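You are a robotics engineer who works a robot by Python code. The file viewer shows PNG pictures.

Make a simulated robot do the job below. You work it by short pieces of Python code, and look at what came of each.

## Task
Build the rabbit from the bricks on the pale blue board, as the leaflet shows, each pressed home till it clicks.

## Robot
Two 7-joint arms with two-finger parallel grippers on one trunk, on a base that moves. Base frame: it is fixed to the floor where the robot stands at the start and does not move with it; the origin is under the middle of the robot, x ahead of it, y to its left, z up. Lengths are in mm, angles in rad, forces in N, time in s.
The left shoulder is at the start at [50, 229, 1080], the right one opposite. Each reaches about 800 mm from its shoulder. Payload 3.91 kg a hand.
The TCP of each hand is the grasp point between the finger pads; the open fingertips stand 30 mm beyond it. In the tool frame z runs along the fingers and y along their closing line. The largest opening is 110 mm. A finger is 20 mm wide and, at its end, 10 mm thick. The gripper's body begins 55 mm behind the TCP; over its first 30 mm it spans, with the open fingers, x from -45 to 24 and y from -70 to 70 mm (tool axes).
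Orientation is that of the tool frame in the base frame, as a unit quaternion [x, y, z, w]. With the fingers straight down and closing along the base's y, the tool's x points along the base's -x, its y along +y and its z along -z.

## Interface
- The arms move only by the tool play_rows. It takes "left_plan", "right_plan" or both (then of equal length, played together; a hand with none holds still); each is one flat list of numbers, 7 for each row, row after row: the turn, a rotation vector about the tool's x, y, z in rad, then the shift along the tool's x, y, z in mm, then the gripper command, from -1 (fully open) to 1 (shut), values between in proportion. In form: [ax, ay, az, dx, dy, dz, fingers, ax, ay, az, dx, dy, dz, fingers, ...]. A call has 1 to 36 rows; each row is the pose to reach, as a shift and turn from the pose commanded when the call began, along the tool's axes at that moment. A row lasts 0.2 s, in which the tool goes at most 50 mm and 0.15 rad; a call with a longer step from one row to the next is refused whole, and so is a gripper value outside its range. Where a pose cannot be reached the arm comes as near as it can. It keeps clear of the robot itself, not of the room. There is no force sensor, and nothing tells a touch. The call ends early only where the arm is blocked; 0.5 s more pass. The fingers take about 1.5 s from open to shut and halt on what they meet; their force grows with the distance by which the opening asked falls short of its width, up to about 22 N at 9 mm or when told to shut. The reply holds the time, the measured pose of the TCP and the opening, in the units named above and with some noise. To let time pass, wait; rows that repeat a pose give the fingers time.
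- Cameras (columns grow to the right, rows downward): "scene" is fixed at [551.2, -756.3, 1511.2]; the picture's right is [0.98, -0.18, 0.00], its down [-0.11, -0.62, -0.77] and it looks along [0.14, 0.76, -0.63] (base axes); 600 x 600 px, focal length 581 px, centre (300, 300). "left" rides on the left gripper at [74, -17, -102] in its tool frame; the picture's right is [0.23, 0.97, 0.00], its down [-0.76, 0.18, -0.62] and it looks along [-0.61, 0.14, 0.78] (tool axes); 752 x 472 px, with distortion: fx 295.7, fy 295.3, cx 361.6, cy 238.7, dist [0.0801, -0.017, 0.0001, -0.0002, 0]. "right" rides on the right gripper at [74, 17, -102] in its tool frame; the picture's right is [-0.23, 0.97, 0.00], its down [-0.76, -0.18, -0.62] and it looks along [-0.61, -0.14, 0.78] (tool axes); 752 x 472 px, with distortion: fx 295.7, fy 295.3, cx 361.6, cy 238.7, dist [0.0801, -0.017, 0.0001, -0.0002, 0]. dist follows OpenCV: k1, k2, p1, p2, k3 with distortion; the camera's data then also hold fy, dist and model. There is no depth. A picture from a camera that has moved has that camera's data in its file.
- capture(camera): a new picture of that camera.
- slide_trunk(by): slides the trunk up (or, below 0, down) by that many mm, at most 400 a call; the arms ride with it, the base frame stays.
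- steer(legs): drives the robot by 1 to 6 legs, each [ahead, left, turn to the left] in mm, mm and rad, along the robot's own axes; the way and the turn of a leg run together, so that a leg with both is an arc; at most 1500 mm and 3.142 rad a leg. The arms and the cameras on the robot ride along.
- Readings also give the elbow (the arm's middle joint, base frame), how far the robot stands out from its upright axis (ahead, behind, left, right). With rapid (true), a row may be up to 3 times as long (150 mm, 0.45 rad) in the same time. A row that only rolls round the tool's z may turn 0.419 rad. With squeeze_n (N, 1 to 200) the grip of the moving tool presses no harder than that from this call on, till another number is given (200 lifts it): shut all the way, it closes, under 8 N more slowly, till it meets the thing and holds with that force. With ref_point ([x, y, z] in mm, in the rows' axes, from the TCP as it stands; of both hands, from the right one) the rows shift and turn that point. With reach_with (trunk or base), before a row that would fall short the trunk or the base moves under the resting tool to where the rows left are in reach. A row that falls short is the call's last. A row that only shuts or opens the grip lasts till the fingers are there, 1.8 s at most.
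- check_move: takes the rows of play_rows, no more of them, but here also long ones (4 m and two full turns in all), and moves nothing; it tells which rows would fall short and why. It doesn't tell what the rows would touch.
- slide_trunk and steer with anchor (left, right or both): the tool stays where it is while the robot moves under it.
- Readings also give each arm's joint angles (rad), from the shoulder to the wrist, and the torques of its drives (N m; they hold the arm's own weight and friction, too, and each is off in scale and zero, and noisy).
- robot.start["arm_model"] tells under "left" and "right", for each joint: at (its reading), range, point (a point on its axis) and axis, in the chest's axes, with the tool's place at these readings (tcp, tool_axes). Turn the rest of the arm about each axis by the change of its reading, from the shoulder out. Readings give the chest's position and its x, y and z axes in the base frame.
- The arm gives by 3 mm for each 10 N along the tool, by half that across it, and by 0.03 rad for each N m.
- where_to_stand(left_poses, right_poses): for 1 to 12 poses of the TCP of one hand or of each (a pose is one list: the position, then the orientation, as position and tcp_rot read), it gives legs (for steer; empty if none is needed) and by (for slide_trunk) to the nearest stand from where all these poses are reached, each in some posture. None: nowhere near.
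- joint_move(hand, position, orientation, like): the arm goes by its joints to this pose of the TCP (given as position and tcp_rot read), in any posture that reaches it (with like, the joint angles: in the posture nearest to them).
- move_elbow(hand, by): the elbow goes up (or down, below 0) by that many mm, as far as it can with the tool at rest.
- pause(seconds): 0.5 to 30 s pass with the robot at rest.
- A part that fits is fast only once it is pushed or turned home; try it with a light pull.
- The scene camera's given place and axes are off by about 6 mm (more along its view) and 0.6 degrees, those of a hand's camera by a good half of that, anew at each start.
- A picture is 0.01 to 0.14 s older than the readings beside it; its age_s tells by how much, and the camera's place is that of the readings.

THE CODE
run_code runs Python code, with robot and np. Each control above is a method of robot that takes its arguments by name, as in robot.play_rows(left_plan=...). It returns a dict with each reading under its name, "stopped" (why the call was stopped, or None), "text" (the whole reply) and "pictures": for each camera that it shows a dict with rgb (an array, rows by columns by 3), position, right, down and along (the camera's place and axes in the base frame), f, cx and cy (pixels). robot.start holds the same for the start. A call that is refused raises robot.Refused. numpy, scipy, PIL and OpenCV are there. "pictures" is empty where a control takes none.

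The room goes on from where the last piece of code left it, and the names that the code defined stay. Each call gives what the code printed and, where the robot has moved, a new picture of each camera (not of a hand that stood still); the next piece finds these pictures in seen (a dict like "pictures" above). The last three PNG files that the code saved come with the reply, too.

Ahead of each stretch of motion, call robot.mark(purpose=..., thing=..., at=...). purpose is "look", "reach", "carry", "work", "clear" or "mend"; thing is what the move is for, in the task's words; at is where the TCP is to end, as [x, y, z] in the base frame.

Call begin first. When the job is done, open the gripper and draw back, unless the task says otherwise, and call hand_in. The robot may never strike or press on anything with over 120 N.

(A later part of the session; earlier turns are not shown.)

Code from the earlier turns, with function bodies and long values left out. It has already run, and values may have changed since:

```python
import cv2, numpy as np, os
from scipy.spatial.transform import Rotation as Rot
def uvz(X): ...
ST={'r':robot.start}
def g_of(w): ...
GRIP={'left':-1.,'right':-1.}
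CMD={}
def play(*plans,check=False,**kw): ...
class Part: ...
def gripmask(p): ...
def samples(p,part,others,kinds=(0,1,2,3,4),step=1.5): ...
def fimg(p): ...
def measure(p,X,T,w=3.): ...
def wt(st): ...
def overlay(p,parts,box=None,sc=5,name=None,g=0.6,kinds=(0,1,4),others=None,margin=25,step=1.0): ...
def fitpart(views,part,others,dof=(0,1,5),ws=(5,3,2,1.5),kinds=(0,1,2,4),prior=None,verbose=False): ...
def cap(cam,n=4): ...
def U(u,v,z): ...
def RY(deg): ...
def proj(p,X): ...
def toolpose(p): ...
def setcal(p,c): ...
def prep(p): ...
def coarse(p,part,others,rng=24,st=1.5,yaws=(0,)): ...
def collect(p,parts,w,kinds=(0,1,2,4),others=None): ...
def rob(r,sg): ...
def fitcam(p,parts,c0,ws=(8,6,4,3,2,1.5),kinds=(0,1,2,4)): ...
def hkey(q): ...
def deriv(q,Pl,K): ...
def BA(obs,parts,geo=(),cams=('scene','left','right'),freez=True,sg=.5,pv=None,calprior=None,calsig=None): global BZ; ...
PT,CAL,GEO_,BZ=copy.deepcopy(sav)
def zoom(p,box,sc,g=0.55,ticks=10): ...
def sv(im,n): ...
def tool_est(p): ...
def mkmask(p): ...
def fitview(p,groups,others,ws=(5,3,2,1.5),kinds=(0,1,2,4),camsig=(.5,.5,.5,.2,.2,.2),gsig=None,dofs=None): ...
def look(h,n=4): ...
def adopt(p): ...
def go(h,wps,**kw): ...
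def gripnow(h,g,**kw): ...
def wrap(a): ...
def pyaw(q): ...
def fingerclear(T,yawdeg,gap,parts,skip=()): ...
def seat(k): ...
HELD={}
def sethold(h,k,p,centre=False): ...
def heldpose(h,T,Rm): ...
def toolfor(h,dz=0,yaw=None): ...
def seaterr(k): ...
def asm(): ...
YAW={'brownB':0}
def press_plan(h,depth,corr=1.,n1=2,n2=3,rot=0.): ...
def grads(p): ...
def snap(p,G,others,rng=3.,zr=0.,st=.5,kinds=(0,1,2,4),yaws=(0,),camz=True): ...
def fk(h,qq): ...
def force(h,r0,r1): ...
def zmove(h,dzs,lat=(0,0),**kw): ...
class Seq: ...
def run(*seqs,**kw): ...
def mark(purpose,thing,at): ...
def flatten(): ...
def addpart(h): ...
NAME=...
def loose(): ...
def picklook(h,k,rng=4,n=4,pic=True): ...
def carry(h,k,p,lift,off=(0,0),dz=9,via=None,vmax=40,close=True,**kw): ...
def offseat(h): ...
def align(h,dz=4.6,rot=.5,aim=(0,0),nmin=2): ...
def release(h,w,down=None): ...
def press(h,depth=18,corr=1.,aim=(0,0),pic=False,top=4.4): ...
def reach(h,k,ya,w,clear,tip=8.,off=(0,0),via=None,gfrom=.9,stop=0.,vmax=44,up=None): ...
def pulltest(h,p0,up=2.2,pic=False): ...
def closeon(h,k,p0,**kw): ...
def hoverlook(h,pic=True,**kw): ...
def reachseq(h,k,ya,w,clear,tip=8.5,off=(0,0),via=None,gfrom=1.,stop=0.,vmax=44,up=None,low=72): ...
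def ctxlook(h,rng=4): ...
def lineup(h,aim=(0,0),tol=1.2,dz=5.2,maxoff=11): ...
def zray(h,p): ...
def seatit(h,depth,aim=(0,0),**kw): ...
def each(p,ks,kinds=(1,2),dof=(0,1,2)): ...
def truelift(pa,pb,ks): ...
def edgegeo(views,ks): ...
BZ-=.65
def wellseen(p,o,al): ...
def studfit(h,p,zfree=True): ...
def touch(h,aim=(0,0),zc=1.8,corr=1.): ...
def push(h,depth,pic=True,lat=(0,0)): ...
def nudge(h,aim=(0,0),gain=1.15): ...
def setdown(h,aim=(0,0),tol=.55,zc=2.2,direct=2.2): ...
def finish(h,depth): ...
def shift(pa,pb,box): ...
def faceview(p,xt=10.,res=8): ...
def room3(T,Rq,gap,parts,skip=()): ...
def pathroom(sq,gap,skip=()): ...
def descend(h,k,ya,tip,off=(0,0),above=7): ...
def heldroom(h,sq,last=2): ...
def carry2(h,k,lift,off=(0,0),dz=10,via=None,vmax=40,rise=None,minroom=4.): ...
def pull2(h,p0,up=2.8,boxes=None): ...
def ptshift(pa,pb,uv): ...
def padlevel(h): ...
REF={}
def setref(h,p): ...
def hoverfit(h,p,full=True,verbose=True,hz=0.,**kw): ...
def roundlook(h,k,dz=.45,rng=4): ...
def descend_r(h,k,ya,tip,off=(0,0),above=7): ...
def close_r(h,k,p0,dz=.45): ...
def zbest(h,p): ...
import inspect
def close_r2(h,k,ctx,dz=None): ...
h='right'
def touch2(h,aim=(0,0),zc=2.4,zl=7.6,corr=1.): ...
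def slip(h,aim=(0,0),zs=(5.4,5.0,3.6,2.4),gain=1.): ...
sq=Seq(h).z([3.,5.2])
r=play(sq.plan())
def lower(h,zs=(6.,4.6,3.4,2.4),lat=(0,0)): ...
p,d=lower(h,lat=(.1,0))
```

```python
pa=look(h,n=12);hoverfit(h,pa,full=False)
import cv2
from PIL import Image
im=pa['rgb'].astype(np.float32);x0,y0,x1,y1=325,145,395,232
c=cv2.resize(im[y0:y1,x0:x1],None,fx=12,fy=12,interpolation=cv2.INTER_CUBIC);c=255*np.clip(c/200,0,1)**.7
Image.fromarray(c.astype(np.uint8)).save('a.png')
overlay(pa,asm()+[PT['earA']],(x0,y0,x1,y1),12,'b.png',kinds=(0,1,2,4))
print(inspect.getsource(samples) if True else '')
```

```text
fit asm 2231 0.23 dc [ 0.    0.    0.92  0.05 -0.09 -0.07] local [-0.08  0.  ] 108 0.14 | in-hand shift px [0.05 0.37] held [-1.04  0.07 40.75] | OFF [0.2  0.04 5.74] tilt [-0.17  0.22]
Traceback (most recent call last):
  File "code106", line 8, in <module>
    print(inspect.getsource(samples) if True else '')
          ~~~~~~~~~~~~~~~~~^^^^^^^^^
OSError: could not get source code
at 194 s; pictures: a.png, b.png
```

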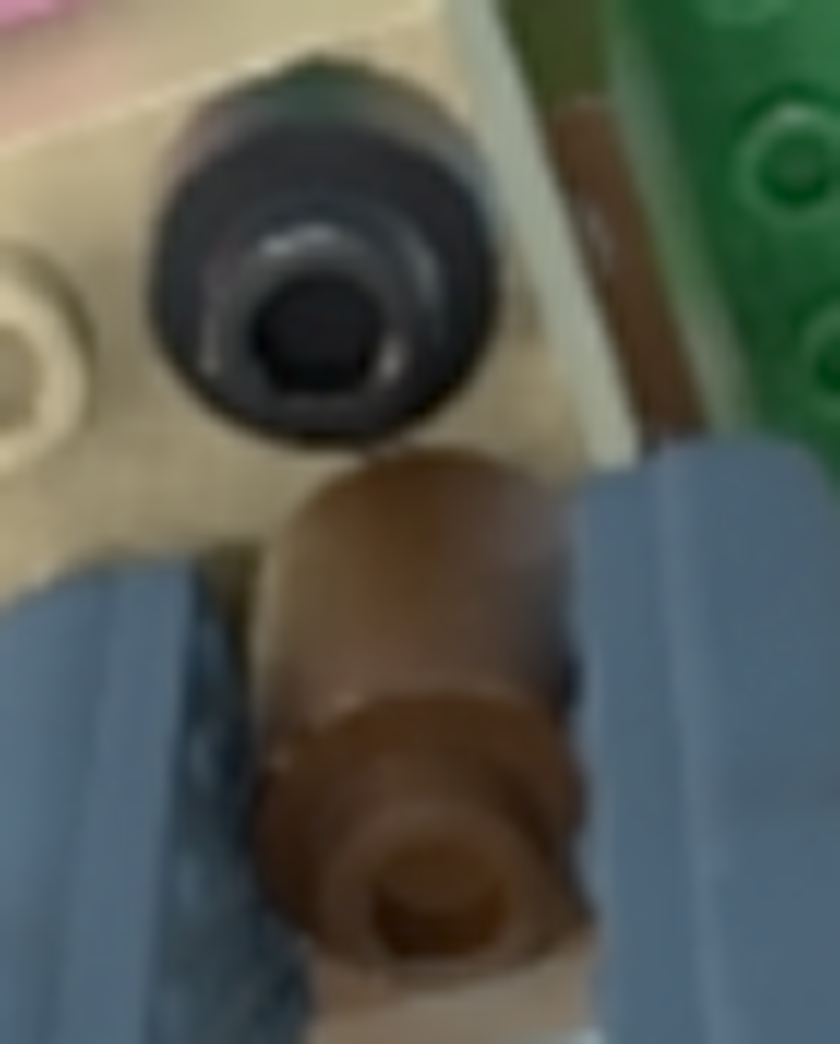

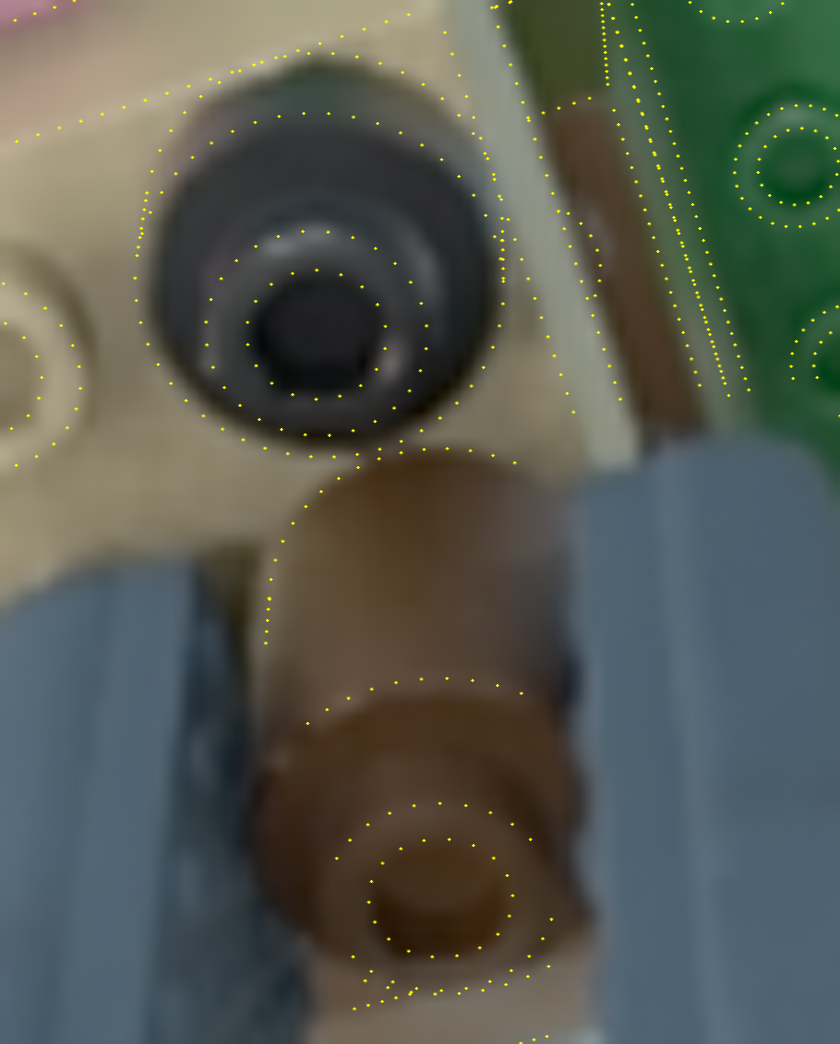

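```python
pr,uvr,tl0,jz,jx=REF[h]
def crop(p,g=.7,sc=200):
    im=p['rgb'].astype(np.float32);c=cv2.resize(im[175:232,338:382],None,fx=14,fy=14,interpolation=cv2.INTER_CUBIC);return (255*np.clip(c/sc,0,1)**g).astype(np.uint8)
A,B=crop(pr),crop(pa)
for I in (A,B):
    for y in range(0,I.shape[0],70): I[y,::6]=(255,255,0)
Image.fromarray(np.hstack([A,B])).save('a.png')
np.set_printoptions(linewidth=200)
for nm,pp in (('pick',pr),('now',pa)):
    im=pp['rgb'].astype(float)
    print(nm);print(np.round(im[178:230,359:363].mean(1).T).astype(int))
print(jz,jx)
```

```text
pick
[[ 69  66  66  65  47  26  25  29  30  32  34  35  36  36  38  38  38  39  39  39  39  39  40  36  30  29  28  28  28  28  30  30  32  36  37  34  31  25  24  24  24  24  19  17  16  16  24  34  44
   78  88  86]
 [ 82  80  78  75  53  27  22  24  26  28  30  31  32  33  34  34  35  36  36  36  35  35  34  27  19  16  16  16  16  17  18  20  21  26  27  24  20  13  12  13  13  12   9   7   7   7  16  29  45
   88 103 102]
 [ 92  88  87  82  57  28  21  23  24  26  28  30  30  32  33  34  34  35  35  34  34  34  30  21  12   8   7   7   9  10  12  14  15  19  20  16  12   6   5   6   6   6   3   2   2   1  10  24  44
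   92 111 112]]
now
[[12 26 48 62 37 26 28 29 31 32 33 33 34 35 37 38 38 39 40 41 41 42 42 45 40 32 30 30 31 30 32 33 34 37 41 39 36 31 28 28 28 28 25 18 17 16 20 34 38 48 67 70]
 [10 23 43 55 29 15 16 17 18 19 20 20 21 22 24 24 25 26 27 27 28 28 29 31 27 18 17 17 18 17 19 20 21 24 28 26 22 17 14 15 15 15 14  8  7  7 10 26 29 40 59 62]
 [ 6 16 32 42 17  5  7  8  8 10 10 10 11 12 13 13 14 15 16 16 17 18 20 22 17  8  7  8  8  8 10 11 12 15 18 16 12  8  5  6  6  7  6  2  2  1  4 19 21 30 49 50]]
[ 0.   -1.19] [-0.48 -1.67]
at 194 s; pictures: a.png
```

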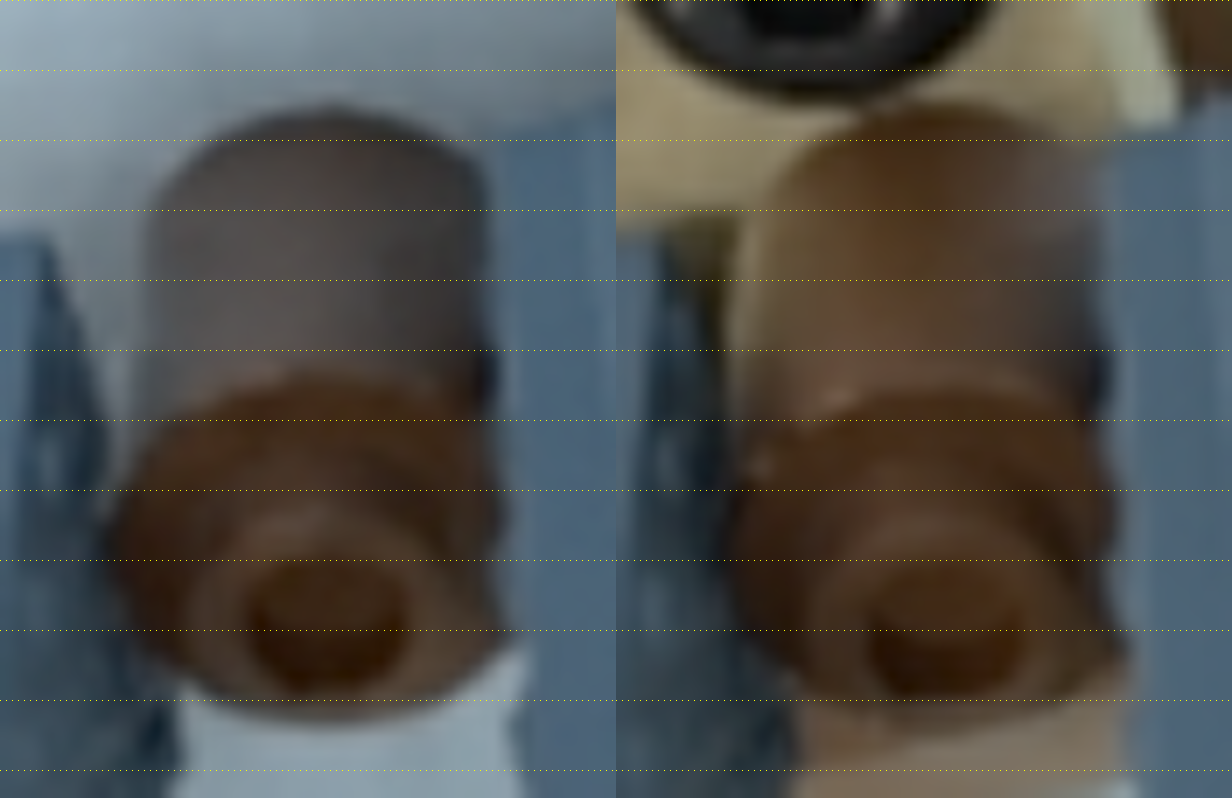

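```python
th=np.radians(2.1)
HELD[h]=('earA',Rot.from_rotvec([0,th,0]).as_matrix()@np.diag([1.,-1,-1]),np.array([-.5,.07,40.75]))
q=PT['earA'];q.R,q.t=heldpose(h,*tool_est(pa));setref(h,pa);print(offseat(h),q.R[:,2]@PT['plate'].R)
d,_,_=offseat(h);T0,R0=CMD[h];t_=HELD[h][2]
Rc=Rot.from_rotvec(np.cross(q.R[:,2],[0,0,1]));R1=Rc*R0
lat=PT['plate'].R@[.45-d[0],-.35-d[1],0]
zt=8.0;Tb=T0+R0.apply(t_)
sq=Seq(h);sq.sm=[]
for z,f in ((5.6,0),(7.6,.3),(zt,.8),(zt,1)):
    Rf=Rot.from_rotvec(Rc.as_rotvec()*f)*R0;sq.sm.append((Tb+lat*f+[0,0,z-ST['zc']]-Rf.apply(t_),Rf,0))
sq.gs=[GRIP[h]]*4;ST['zc']=zt;print(np.degrees(Rc.as_rotvec())@PT['plate'].R,lat@PT['plate'].R)
mark('mend',NAME['earA'],sq.end()[0]);r=play(sq.plan());print('force',force(h,ST['free'],r)[0])
p=look(h,n=8);hoverfit(h,p,full=False);print(offseat(h));overlay(p,asm()+[q],(325,145,395,232),12,'b.png',kinds=(0,1,2,4))
```

```text
(array([-0.02,  0.1 ,  5.74]), 0, array([1.93, 0.03])) [0.03 0.   1.  ]
[ 0.03 -1.93  0.  ] [ 0.47 -0.45  0.  ]
force [ 0.11  0.   -0.89]
 fit asm 2206 0.21 dc [ 0.   -0.    0.11 -0.24  0.07  0.06] local [-0.08  0.  ] 113 0.12 | in-hand shift px [0.07 0.29] held [-0.5   0.07 40.75] | OFF [ 0.39 -0.05  7.03] tilt [ 0.18 -0.16]
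(array([ 0.42, -0.08,  7.03]), 0, array([ 0.18, -0.16]))
at 195 s; pictures: scene, b.png
```

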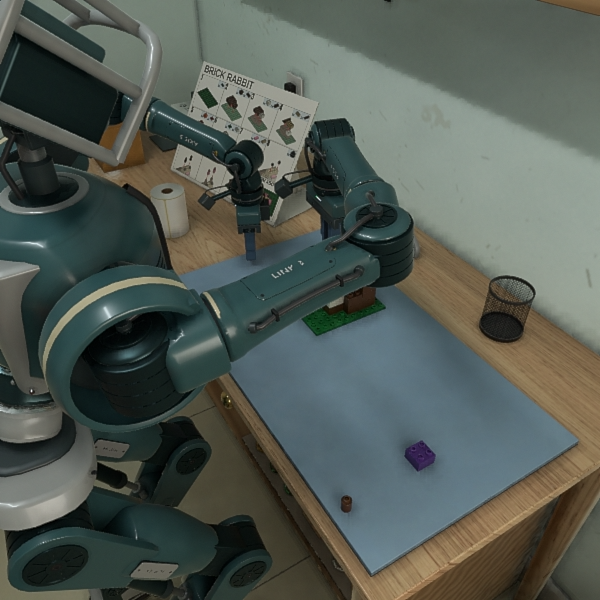

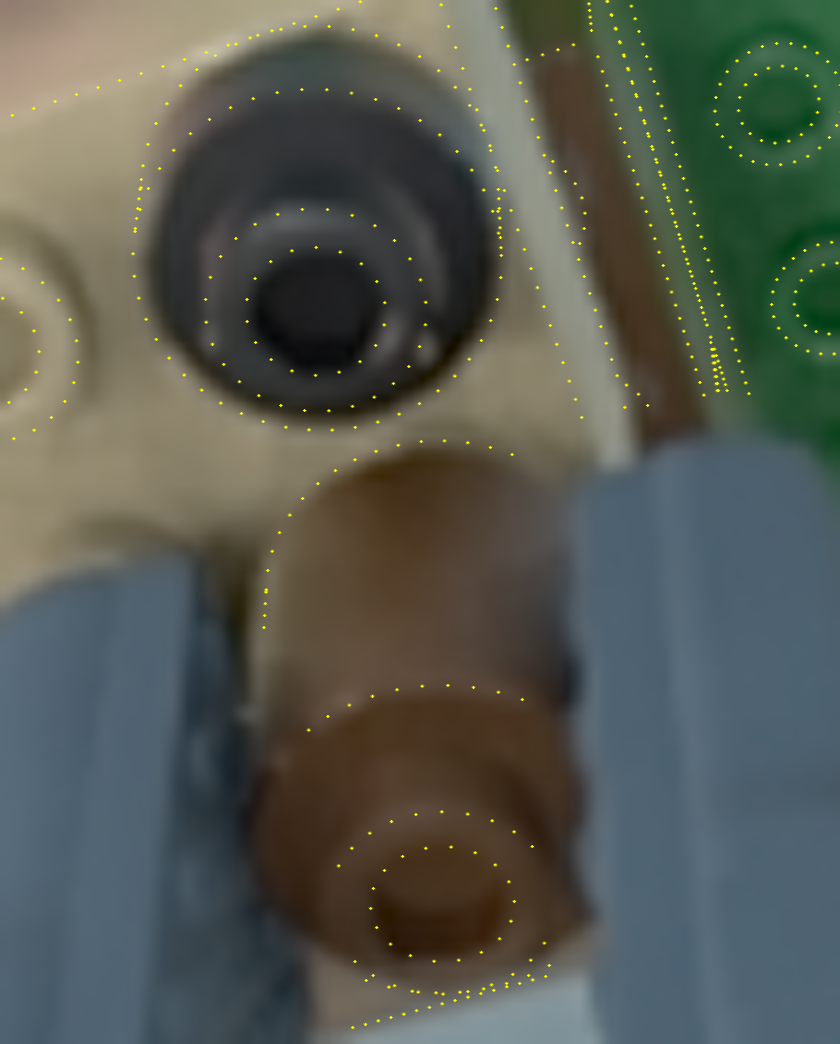

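```python
for nm,pp in (('before',pa),('now',p)):
    im=pp['rgb'].astype(float);print(nm);print(np.round(im[178:230,360:364].mean(1).T[:2]).astype(int))
p,d=lower(h,zs=(6.4,5.2,4.4),lat=(.1,-.3))
```

```text
before
[[24 42 59 67 40 27 28 30 32 32 33 34 34 35 36 37 38 38 40 39 40 40 41 44 40 31 30 30 30 29 30 32 33 35 39 38 36 31 29 28 28 28 26 20 18 18 22 36 40 52 69 71]
 [21 38 54 60 32 17 17 18 19 20 21 21 22 23 24 25 25 26 27 26 27 27 28 30 26 18 17 16 17 16 18 19 20 22 26 24 22 17 15 16 15 16 14  9  8  8 12 27 31 44 61 62]]
now
[[74 73 60 58 37 28 29 30 31 32 34 36 36 38 40 41 41 41 42 42 42 42 44 46 41 33 32 32 32 30 32 34 35 38 43 41 38 33 30 30 30 29 26 20 19 18 22 38 41 48 62 76]
 [67 66 53 51 29 18 18 19 20 21 22 23 24 26 28 28 28 28 29 29 29 30 31 32 27 19 18 18 18 17 19 20 21 24 30 27 24 19 16 16 17 17 14  8  8  8 12 28 32 42 62 84]]
 fit asm 2202 0.21 dc [-0.03  0.   -0.74 -0.12 -0.08 -0.07] local [-0.15  0.02] 109 0.14 | in-hand shift px [0.03 0.05] held [-0.5   0.07 40.75] | OFF [ 1.04 -0.32  3.92] tilt [ 0.13 -0.25]
LOWER off [ 1.07 -0.36  3.92] force [ 0.32 -0.29  0.15]
at 196 s; pictures: scene, right, a.png
```

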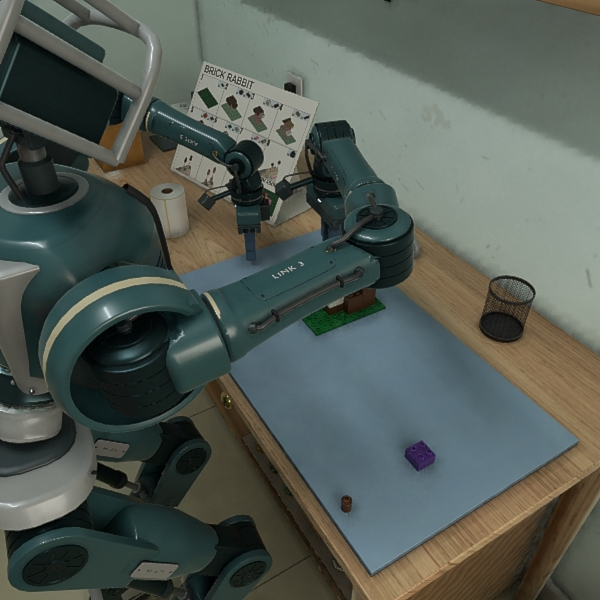

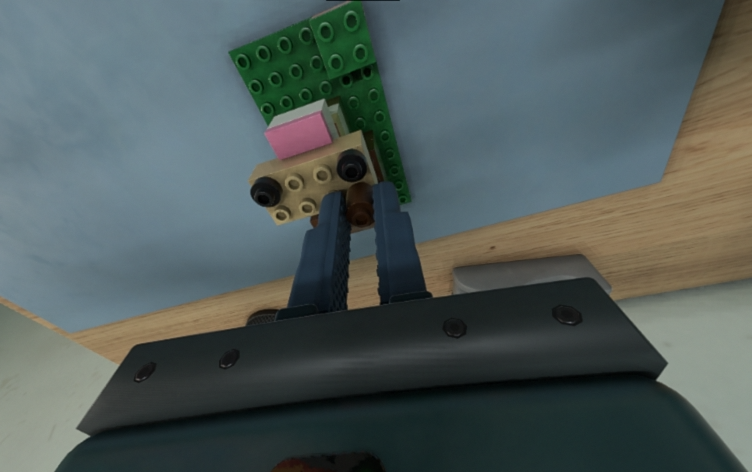

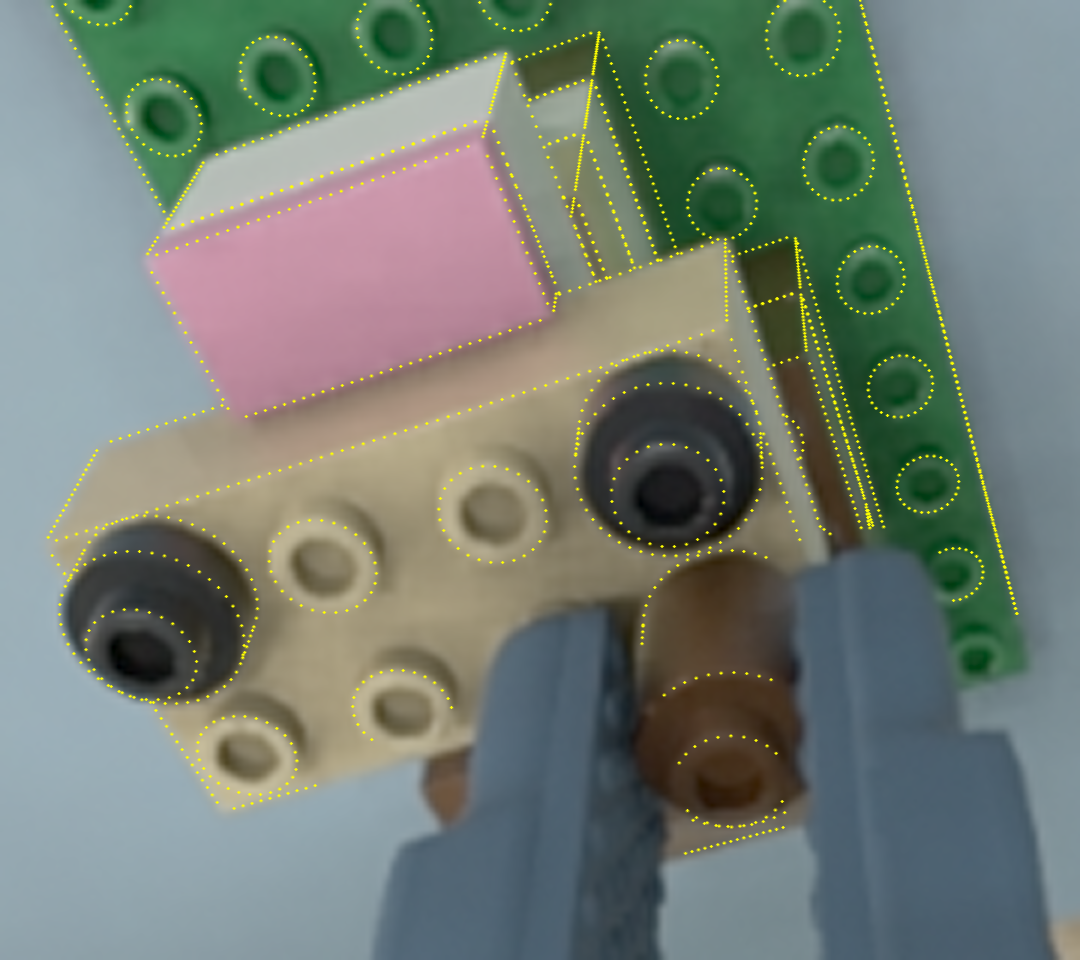

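```python
p,d=lower(h,zs=(4.6,4.5),lat=(-1.0,.36))
```

```text
fit asm 2202 0.21 dc [-0.01  0.   -0.14 -0.15 -0.1  -0.08] local [-0.1  0. ] 105 0.14 | in-hand shift px [0.02 0.  ] held [-0.5   0.07 40.75] | OFF [0.05 0.21 3.7 ] tilt [ 0.14 -0.23]
LOWER off [0.07 0.17 3.7 ] force [ 0.57 -0.56 -0.36]
at 197 s; pictures: scene, a.png
```

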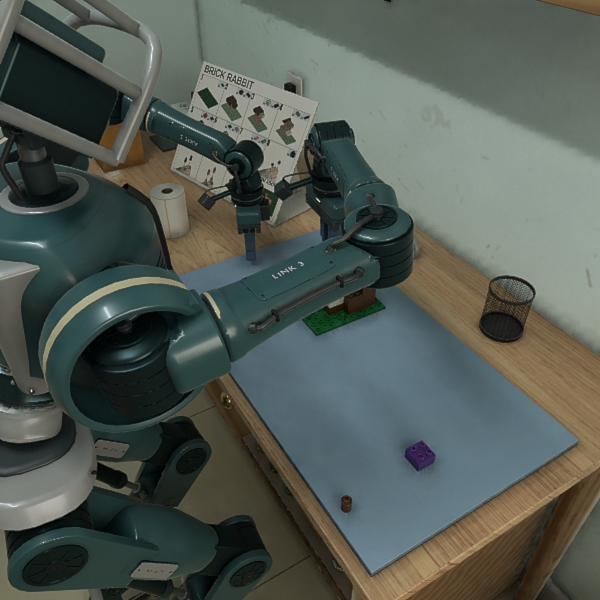

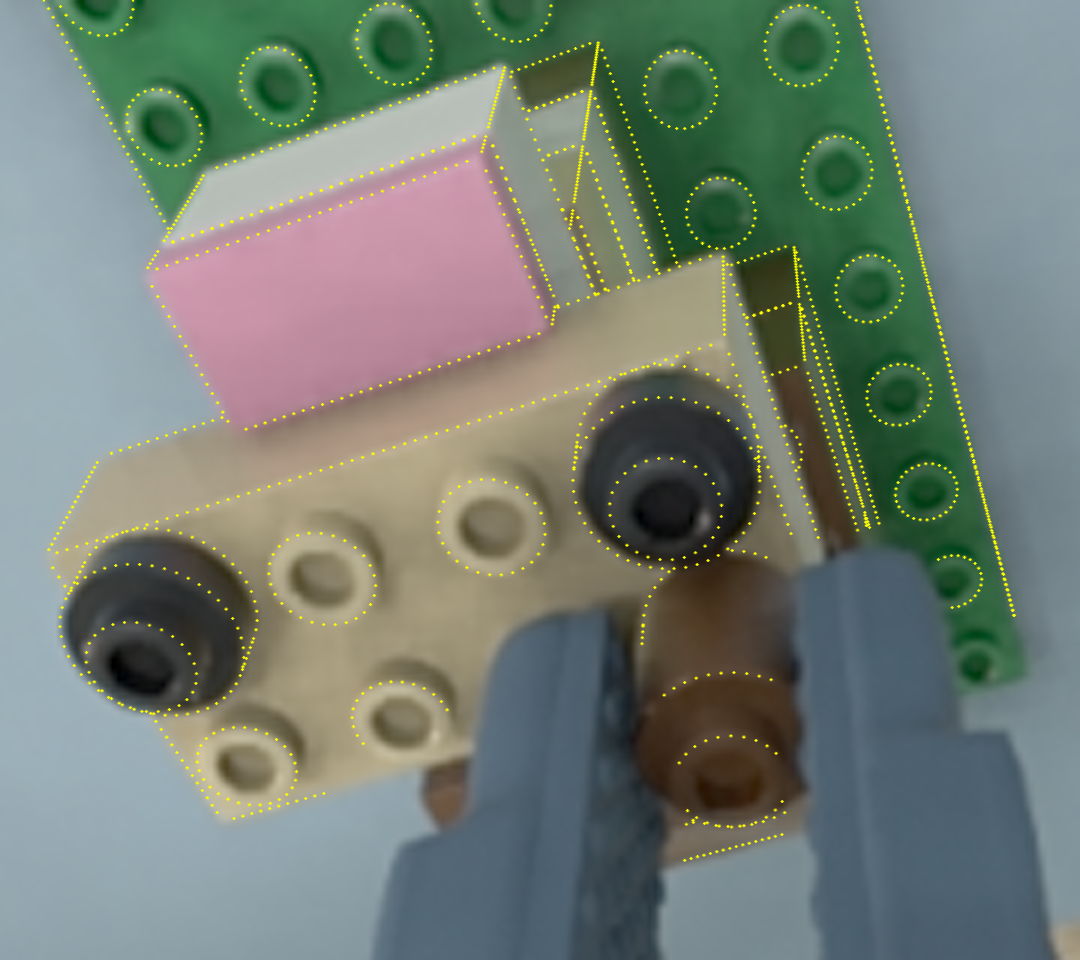

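```python
p,d=lower(h,zs=(3.5,2.6))
if np.abs(d[:2]).max()<.45 and d[2]<3.8:
    p,d=push(h,5.5,pic=False);overlay(p,asm()+[PT['earA']],(240,90,420,250),6,'a.png')
```

```text
fit asm 2195 0.21 dc [-0.01 -0.   -0.25 -0.16 -0.2  -0.18] local [-0.12  0.03] 105 0.16 | in-hand shift px [0.03 0.02] held [-0.5   0.07 40.75] | OFF [0.31 0.25 2.94] tilt [ 0.12 -0.24]
LOWER off [0.33 0.21 2.94] force [ 0.4  -0.66  2.21]
force [1.84 1.08 8.65] gap 14.6
 fit asm 2194 0.23 dc [ 0.03 -0.    0.66 -0.1  -0.07 -0.06] local [-0.1   0.03] 102 0.15 | in-hand shift px [0.15 0.16] held [-0.5   0.07 40.62] | OFF [ 0.23  0.23 -0.26] tilt [-0.06 -0.41]
PRESSED off [ 0.23  0.23 -0.26] (edges [ 0.23  0.23 -0.26] ) on ray [ 0.08  0.27 -0.03] held [-0.5   0.07 40.62] defl -5.1
at 198 s; pictures: scene, right, a.png
```

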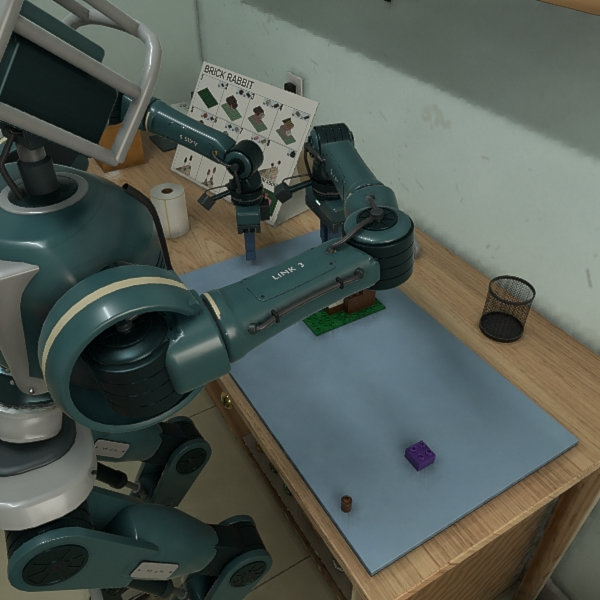

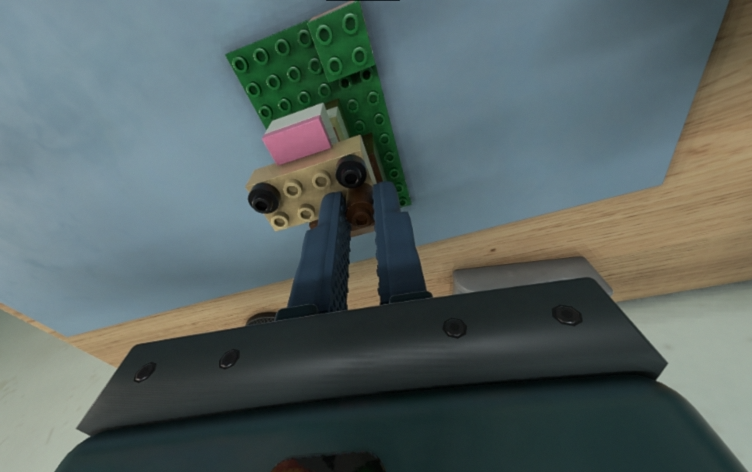

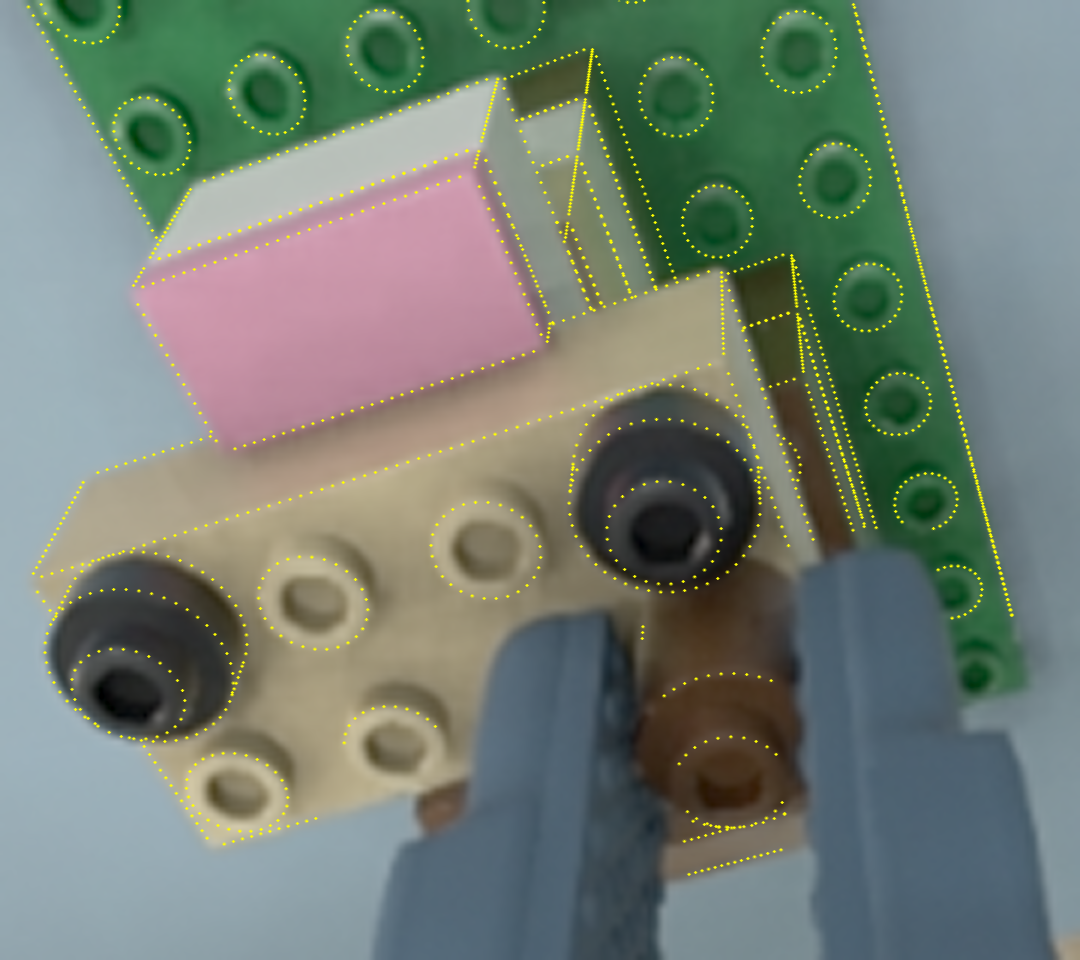

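```python
p2,o=pull2(h,p,up=2.3)
SAVE={n:(PT[n].R.copy(),PT[n].t.copy()) for n in PT};hs=HELD[h][2].copy()
hoverfit(h,p2,hz=3)
for n in PT: PT[n].R,PT[n].t=SAVE[n]
HELD[h][2][:]=hs
```

```text
PULL force [ 0.63  0.37 -1.69] given up [-0.3   0.07  1.52]
 shifts px: part [-0.03 -0.02] | model {'blackA': array([-0.16, -0.18]), 'blackB': array([ 0.21, -1.65]), 'tanA': array([ 0.47, -0.8 ]), 'tile': array([ 0.78, -0.94]), 'white23': array([ 1.56, -0.93]), 'green22': array([ 3.29, -0.92]), 'orange': array([ 3.33, -0.97]), 'white22': array([ 2.59, -0.9 ]), 'brownA': array([2.25, 2.75]), 'brown22': array([ 2.6 , -0.86]), 'brownD': array([2.05, 0.33]), 'plate': array([ 3.59, -1.27])} | loose {}
 fit asm 2175 0.23 dc [0.09 0.   2.5  0.4  0.95 0.82] local [-0.05 -0.12] 102 0.12 | in-hand shift px [0.13 0.14] held [-0.5   0.07 40.63] | OFF [ 0.29  0.2  -0.16] tilt [0.16 0.77]
at 199 s; pictures: scene
```

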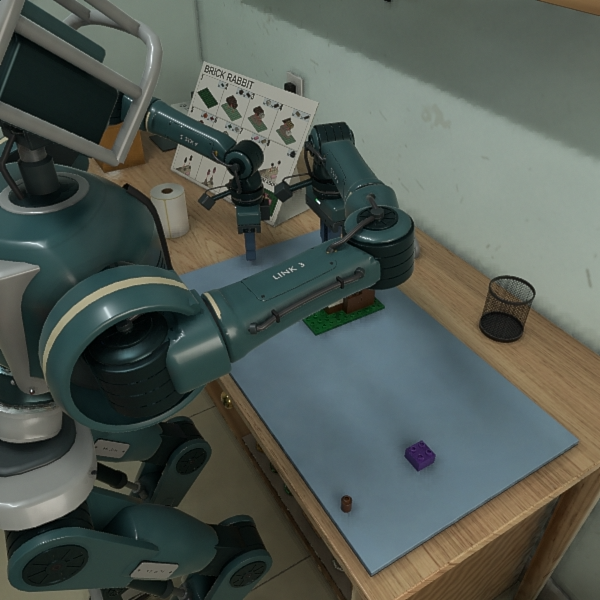

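```python
release(h,25)
p=look(h);al=list(PT.values());snap(p,asm(),al,3,1.5);a=fitview(p,[asm()],al,ws=(2.5,2,1.5));print(a[0]['n'],a[0]['med'],p['dc'],uvz(PT['plate'].t));adopt(p)
overlay(p,asm(),(240,90,420,250),6,'a.png')
b=reachseq(h,'earB',-25,34,clear=143,tip=7.5,stop=12,off=(0,0),via=[(U(725,-250,BZ+143+30),RY(-10),40)],low=70,gfrom=1.2)
print([np.round(uvz(T),1).ravel().tolist() for T,_,_ in b.sm],np.round(b.gs,2),pathroom(b,25,[]))
r=robot.check_move(**b.plan()) if isinstance(b.plan(),dict) else None;print(r['text'][:400] if r else '')
```

```text
2299 0.24 [ 0.01 -0.    0.19 -0.08 -0.17 -0.15] [[ 774.41 -188.06  769.79]]
  est-cmd [ 0.44  1.73 -0.32] [7.91 4.94 0.69] mrad
earB finger room [(102.3, 'purple'), (326.8, 'plate'), (362.4, 'tanA')]
[[763.8, -168.9, 940.7], [745.9, -206.2, 942.8], [727.4, -243.5, 940.9], [707.3, -279.2, 932.9], [686.5, -313.5, 921.3], [665.7, -347.8, 909.7], [644.9, -382.1, 898.1], [624.1, -416.4, 886.5], [603.3, -450.7, 874.9], [582.5, -485.0, 863.3], [561.7, -519.3, 851.7], [541.6, -552.5, 837.7], [540.5, -554.3, 819.3]] [0.55 0.38 0.38 0.38 0.38 0.38 0.38 0.38 0.38 0.38 0.38 0.38 0.38] (4.5, 'earB', 12)
Traceback (most recent call last):
  File "code113", line 6, in <module>
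    r=robot.check_move(**b.plan()) if isinstance(b.plan(),dict) else None;print(r['text'][:400] if r else '')
      ~~~~~~~~~~~~~~~~^^^^^^^^^^^^
AttributeError: 'scipy.spatial.transform._rotation.Rotation' object has no attribute 'tolist'
at 201 s; pictures: scene, right, a.png
```

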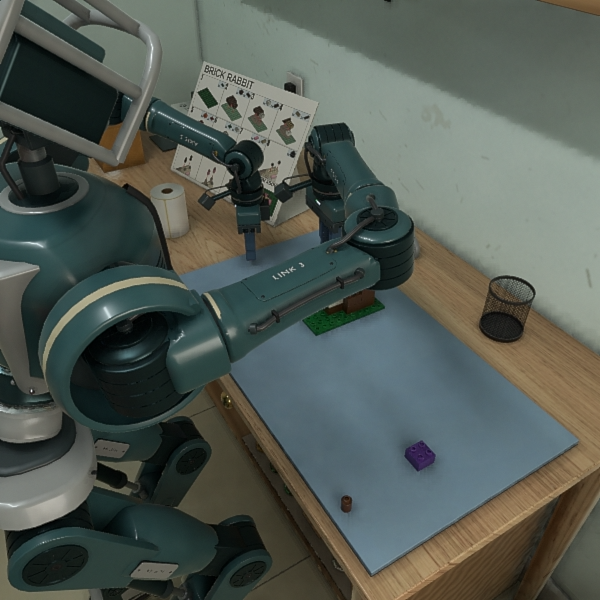

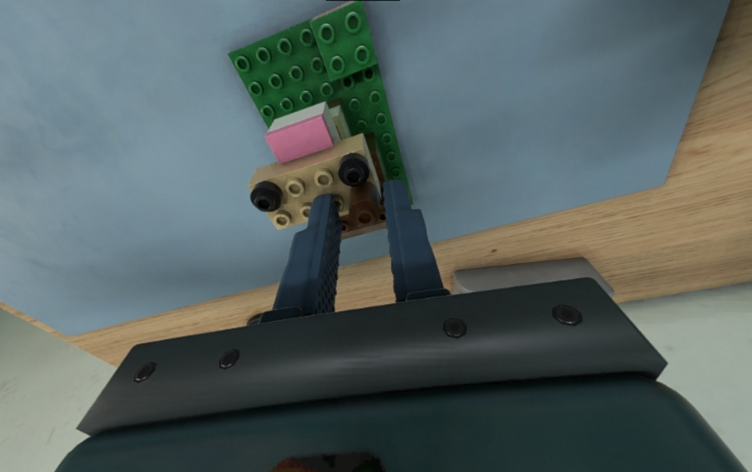

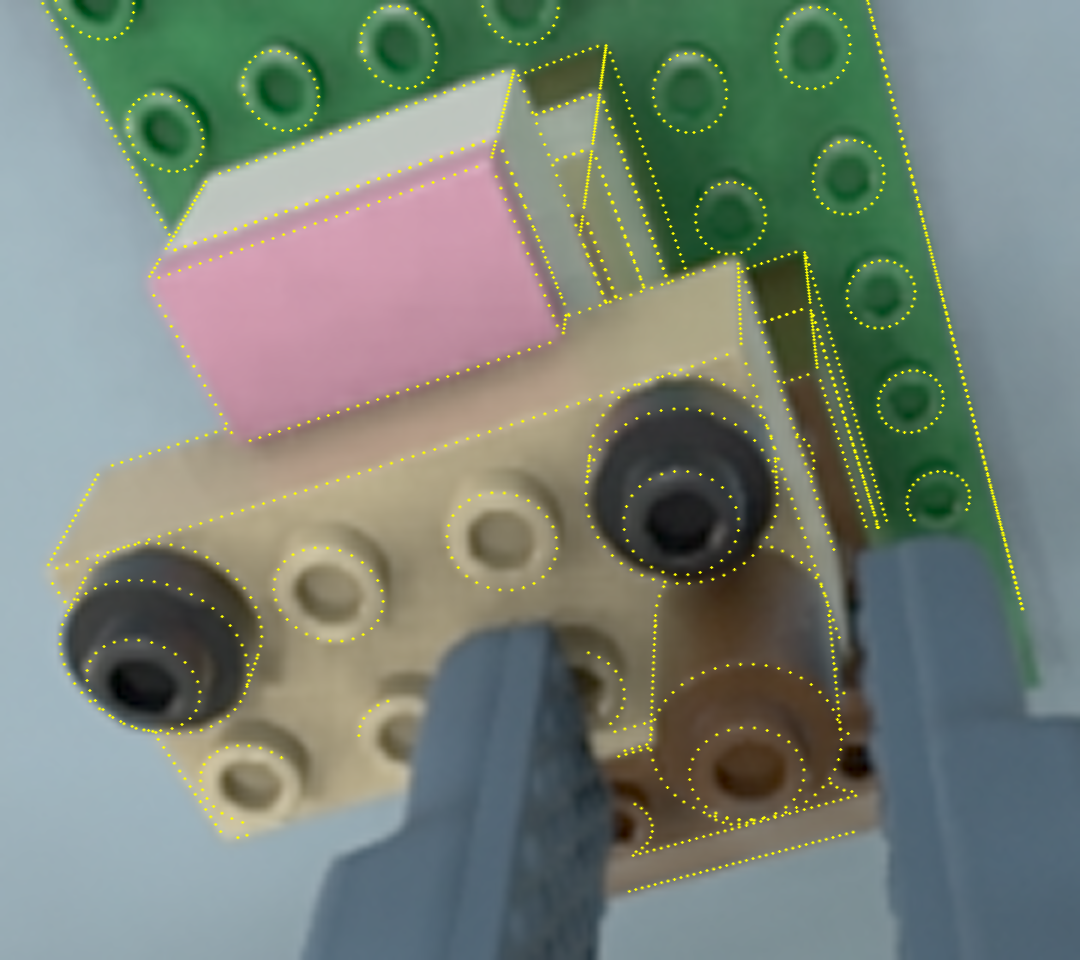

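```python
def reach2(h,k,ya,w,tip,stop,clear,via,low=66,z1=15.):
    sq=Seq(h).z([z1]);T0,R0=sq.end();q=PT[k];T=q.t+[0,0,30+tip+stop]
    sq.path([(np.r_[T0[:2],BZ+clear+30],R0,10)]+via+[(np.r_[T[:2],BZ+low+30],RY(ya),26),(T,RY(ya))],grip=g_of(w),gfrom=1.2,vmax=44)
    return sq
b=reach2(h,'earB',-20,34,7.5,12,145,[(U(725,-250,BZ+145+30),RY(-10),40)],low=55)
print([np.round(uvz(T),1).ravel().tolist() for T,_,_ in b.sm],np.round(b.gs,2),pathroom(b,25,[]))
assert pathroom(b,25,[])[0]>2.4 and len(b.sm)<20
mark('reach',NAME['earB'],b.end()[0]);run(b)
p=roundlook(h,'earB',dz=.4);overlay(p,[PT['earB']],(300,120,420,260),7,'a.png',kinds=(0,1,2,4))
```

```text
[[765.4, -165.4, 933.9], [759.4, -178.1, 944.8], [741.4, -215.7, 944.8], [722.5, -252.6, 941.8], [702.0, -287.9, 933.6], [681.1, -322.5, 923.4], [660.1, -357.0, 913.2], [639.2, -391.5, 902.9], [618.2, -426.1, 892.7], [597.3, -460.6, 882.5], [576.3, -495.2, 872.3], [555.4, -529.7, 862.1], [540.5, -554.3, 838.0], [540.5, -554.3, 819.3]] [0.55 0.55 0.38 0.38 0.38 0.38 0.38 0.38 0.38 0.38 0.38 0.38 0.38 0.38] (4.5, 'earB', 13)
earB 104 0.4 in tool [ 1.54  3.28 50.47] reading z 821.3 est z 820.3 tilt [ 0.24 -0.25]
  est-cmd [ 0.81 -2.14  0.99] [-4.39 -4.17  0.77] mrad
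at 204 s; pictures: scene, right, a.png
```

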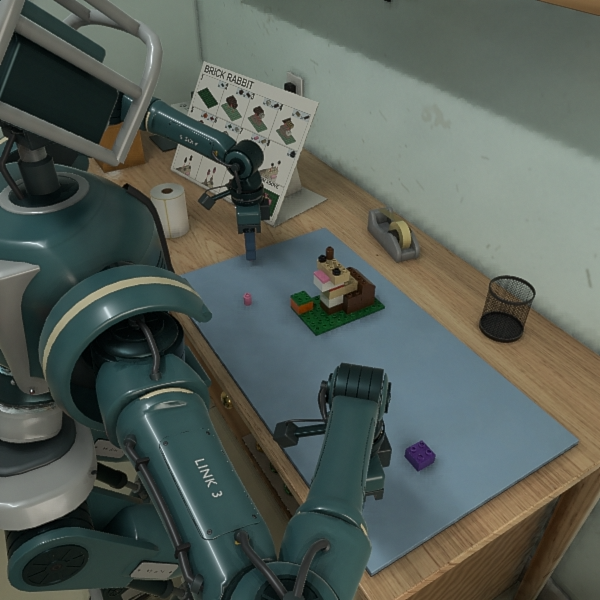

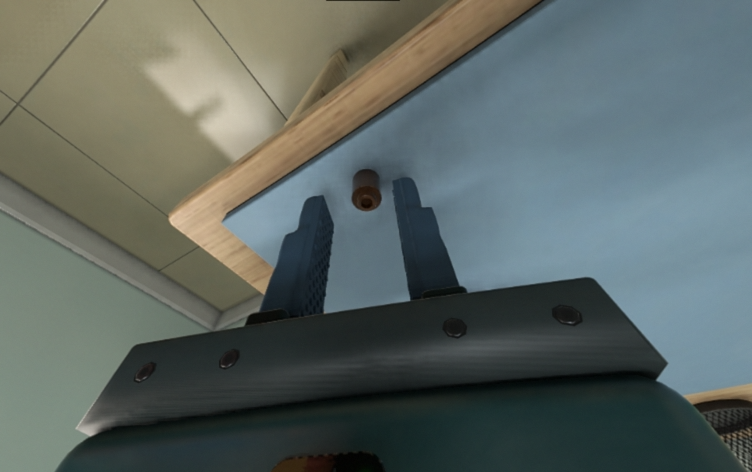

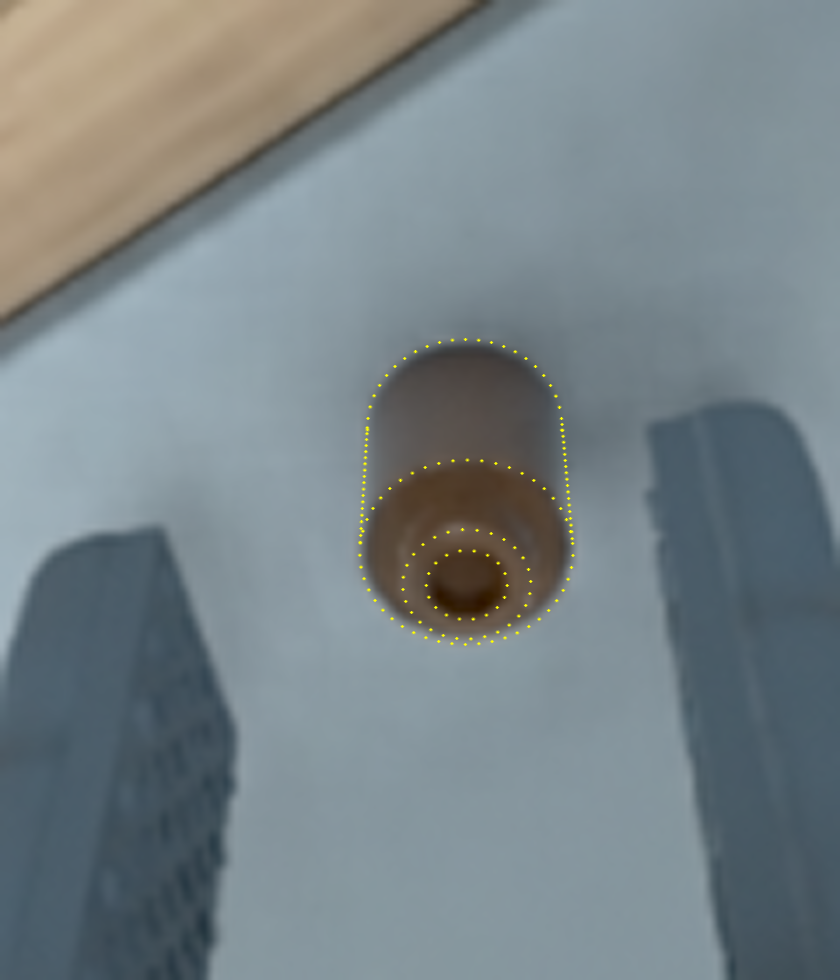

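```python
p=descend_r(h,'earB',-20,7.5,off=(.8,0))
try: print('zbest',zbest(h,p))
except Exception as e: print(e)
Te,Re=tool_est(p);t_=(PT['earB'].t-Te)@Re
assert abs(t_[1])<2 and abs(t_[0])<3.5
p=close_r2(h,'earB',[],dz=.2)
try: print('zbest',zbest(h,p),tool_est(p)[0][2])
except Exception as e: print(e)
```

```text
earB 104 0.36 in tool [-1.88 -0.66 38.4 ] reading z 809.2 est z 808.2 tilt [-0.24 -0.22]
  est-cmd [-0.48  0.2   0.9 ] [-3.77  4.27 -0.85] mrad
zbest (np.float64(808.6484423175947), 809.2, np.float64(807.5944238776633))
dz 0.2 0.2 gap 14.6 before [-2.04  0.   38.65] held [-2.31  0.01 38.64] 46 0.34 tilt [ 0.25 -0.21] reading 39.40520076647704
  est-cmd [-0.09  0.04  0.25] [-0.    0.    0.05] mrad
zbest (np.float64(808.6484253422144), 809.2, np.float64(807.6200342386505)) 808.4484285817902
at 206 s; pictures: scene, right, b.png
```

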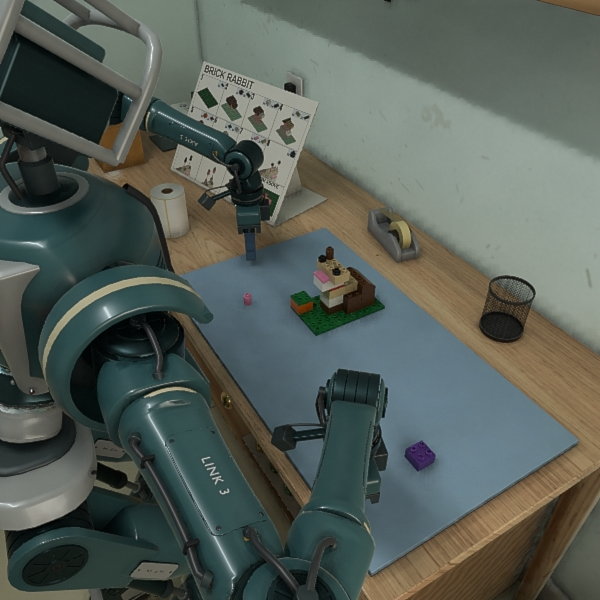

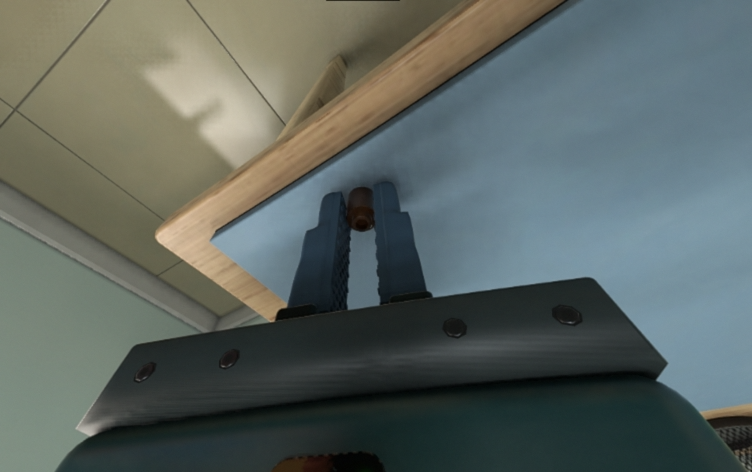

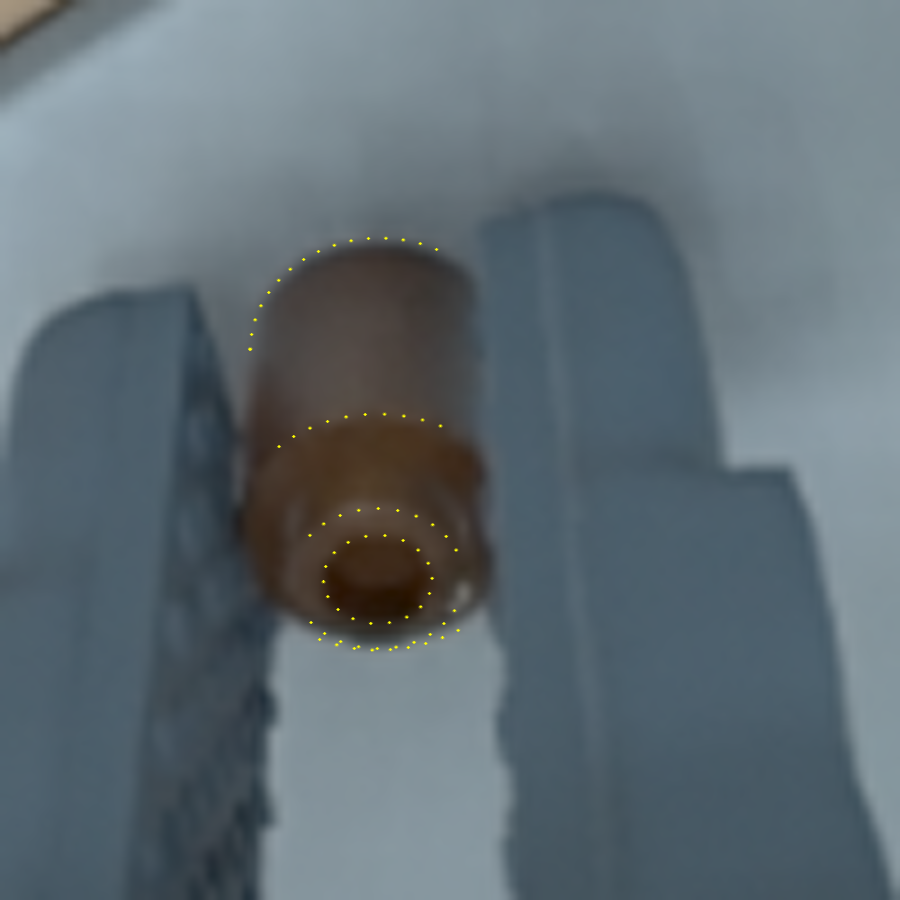

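```python
HELD[h][2][:]=[-2.42,.02,38.85];REF[h][2][:]=HELD[h][2]
YAW['earB']=-2
T,Rq=toolfor(h,0);print(room3(T,Rq,14.6,asm()),room3(T,Rq,25,asm()))
p=carry2(h,'earB',lift=128,rise=60,dz=14,off=(1.8,0),via=[(U(735,-300,BZ+128+39),RY(-7),45)],minroom=3.5)
print(offseat(h))
```

```text
[(2.7, 'blackB'), (4.8, 'tanA'), (22.2, 'earA'), (22.4, 'blackA')] [(4.8, 'tanA'), (5.4, 'blackB'), (17.0, 'earA'), (17.3, 'blackA')]
room: part (4.1, 'blackB', 13) fingers (13.2, 'blackB', 12) rows 13
 fit asm 1718 0.23 dc [ 0.   -0.    0.43 -0.14 -0.34 -0.28] local [-0.06 -0.01] 117 0.18 | in-hand shift px [0.08 0.03] held [-2.42  0.02 38.85] | OFF [ 1.36  1.89 15.85] tilt [-0.41 -0.31]
  est-cmd [-1.29  2.87  1.83] [ 7.56 -4.79  1.36] mrad
(array([ 1.29,  1.84, 15.85]), 0, array([-0.41, -0.31]))
at 209 s; pictures: scene, right, a.png
```

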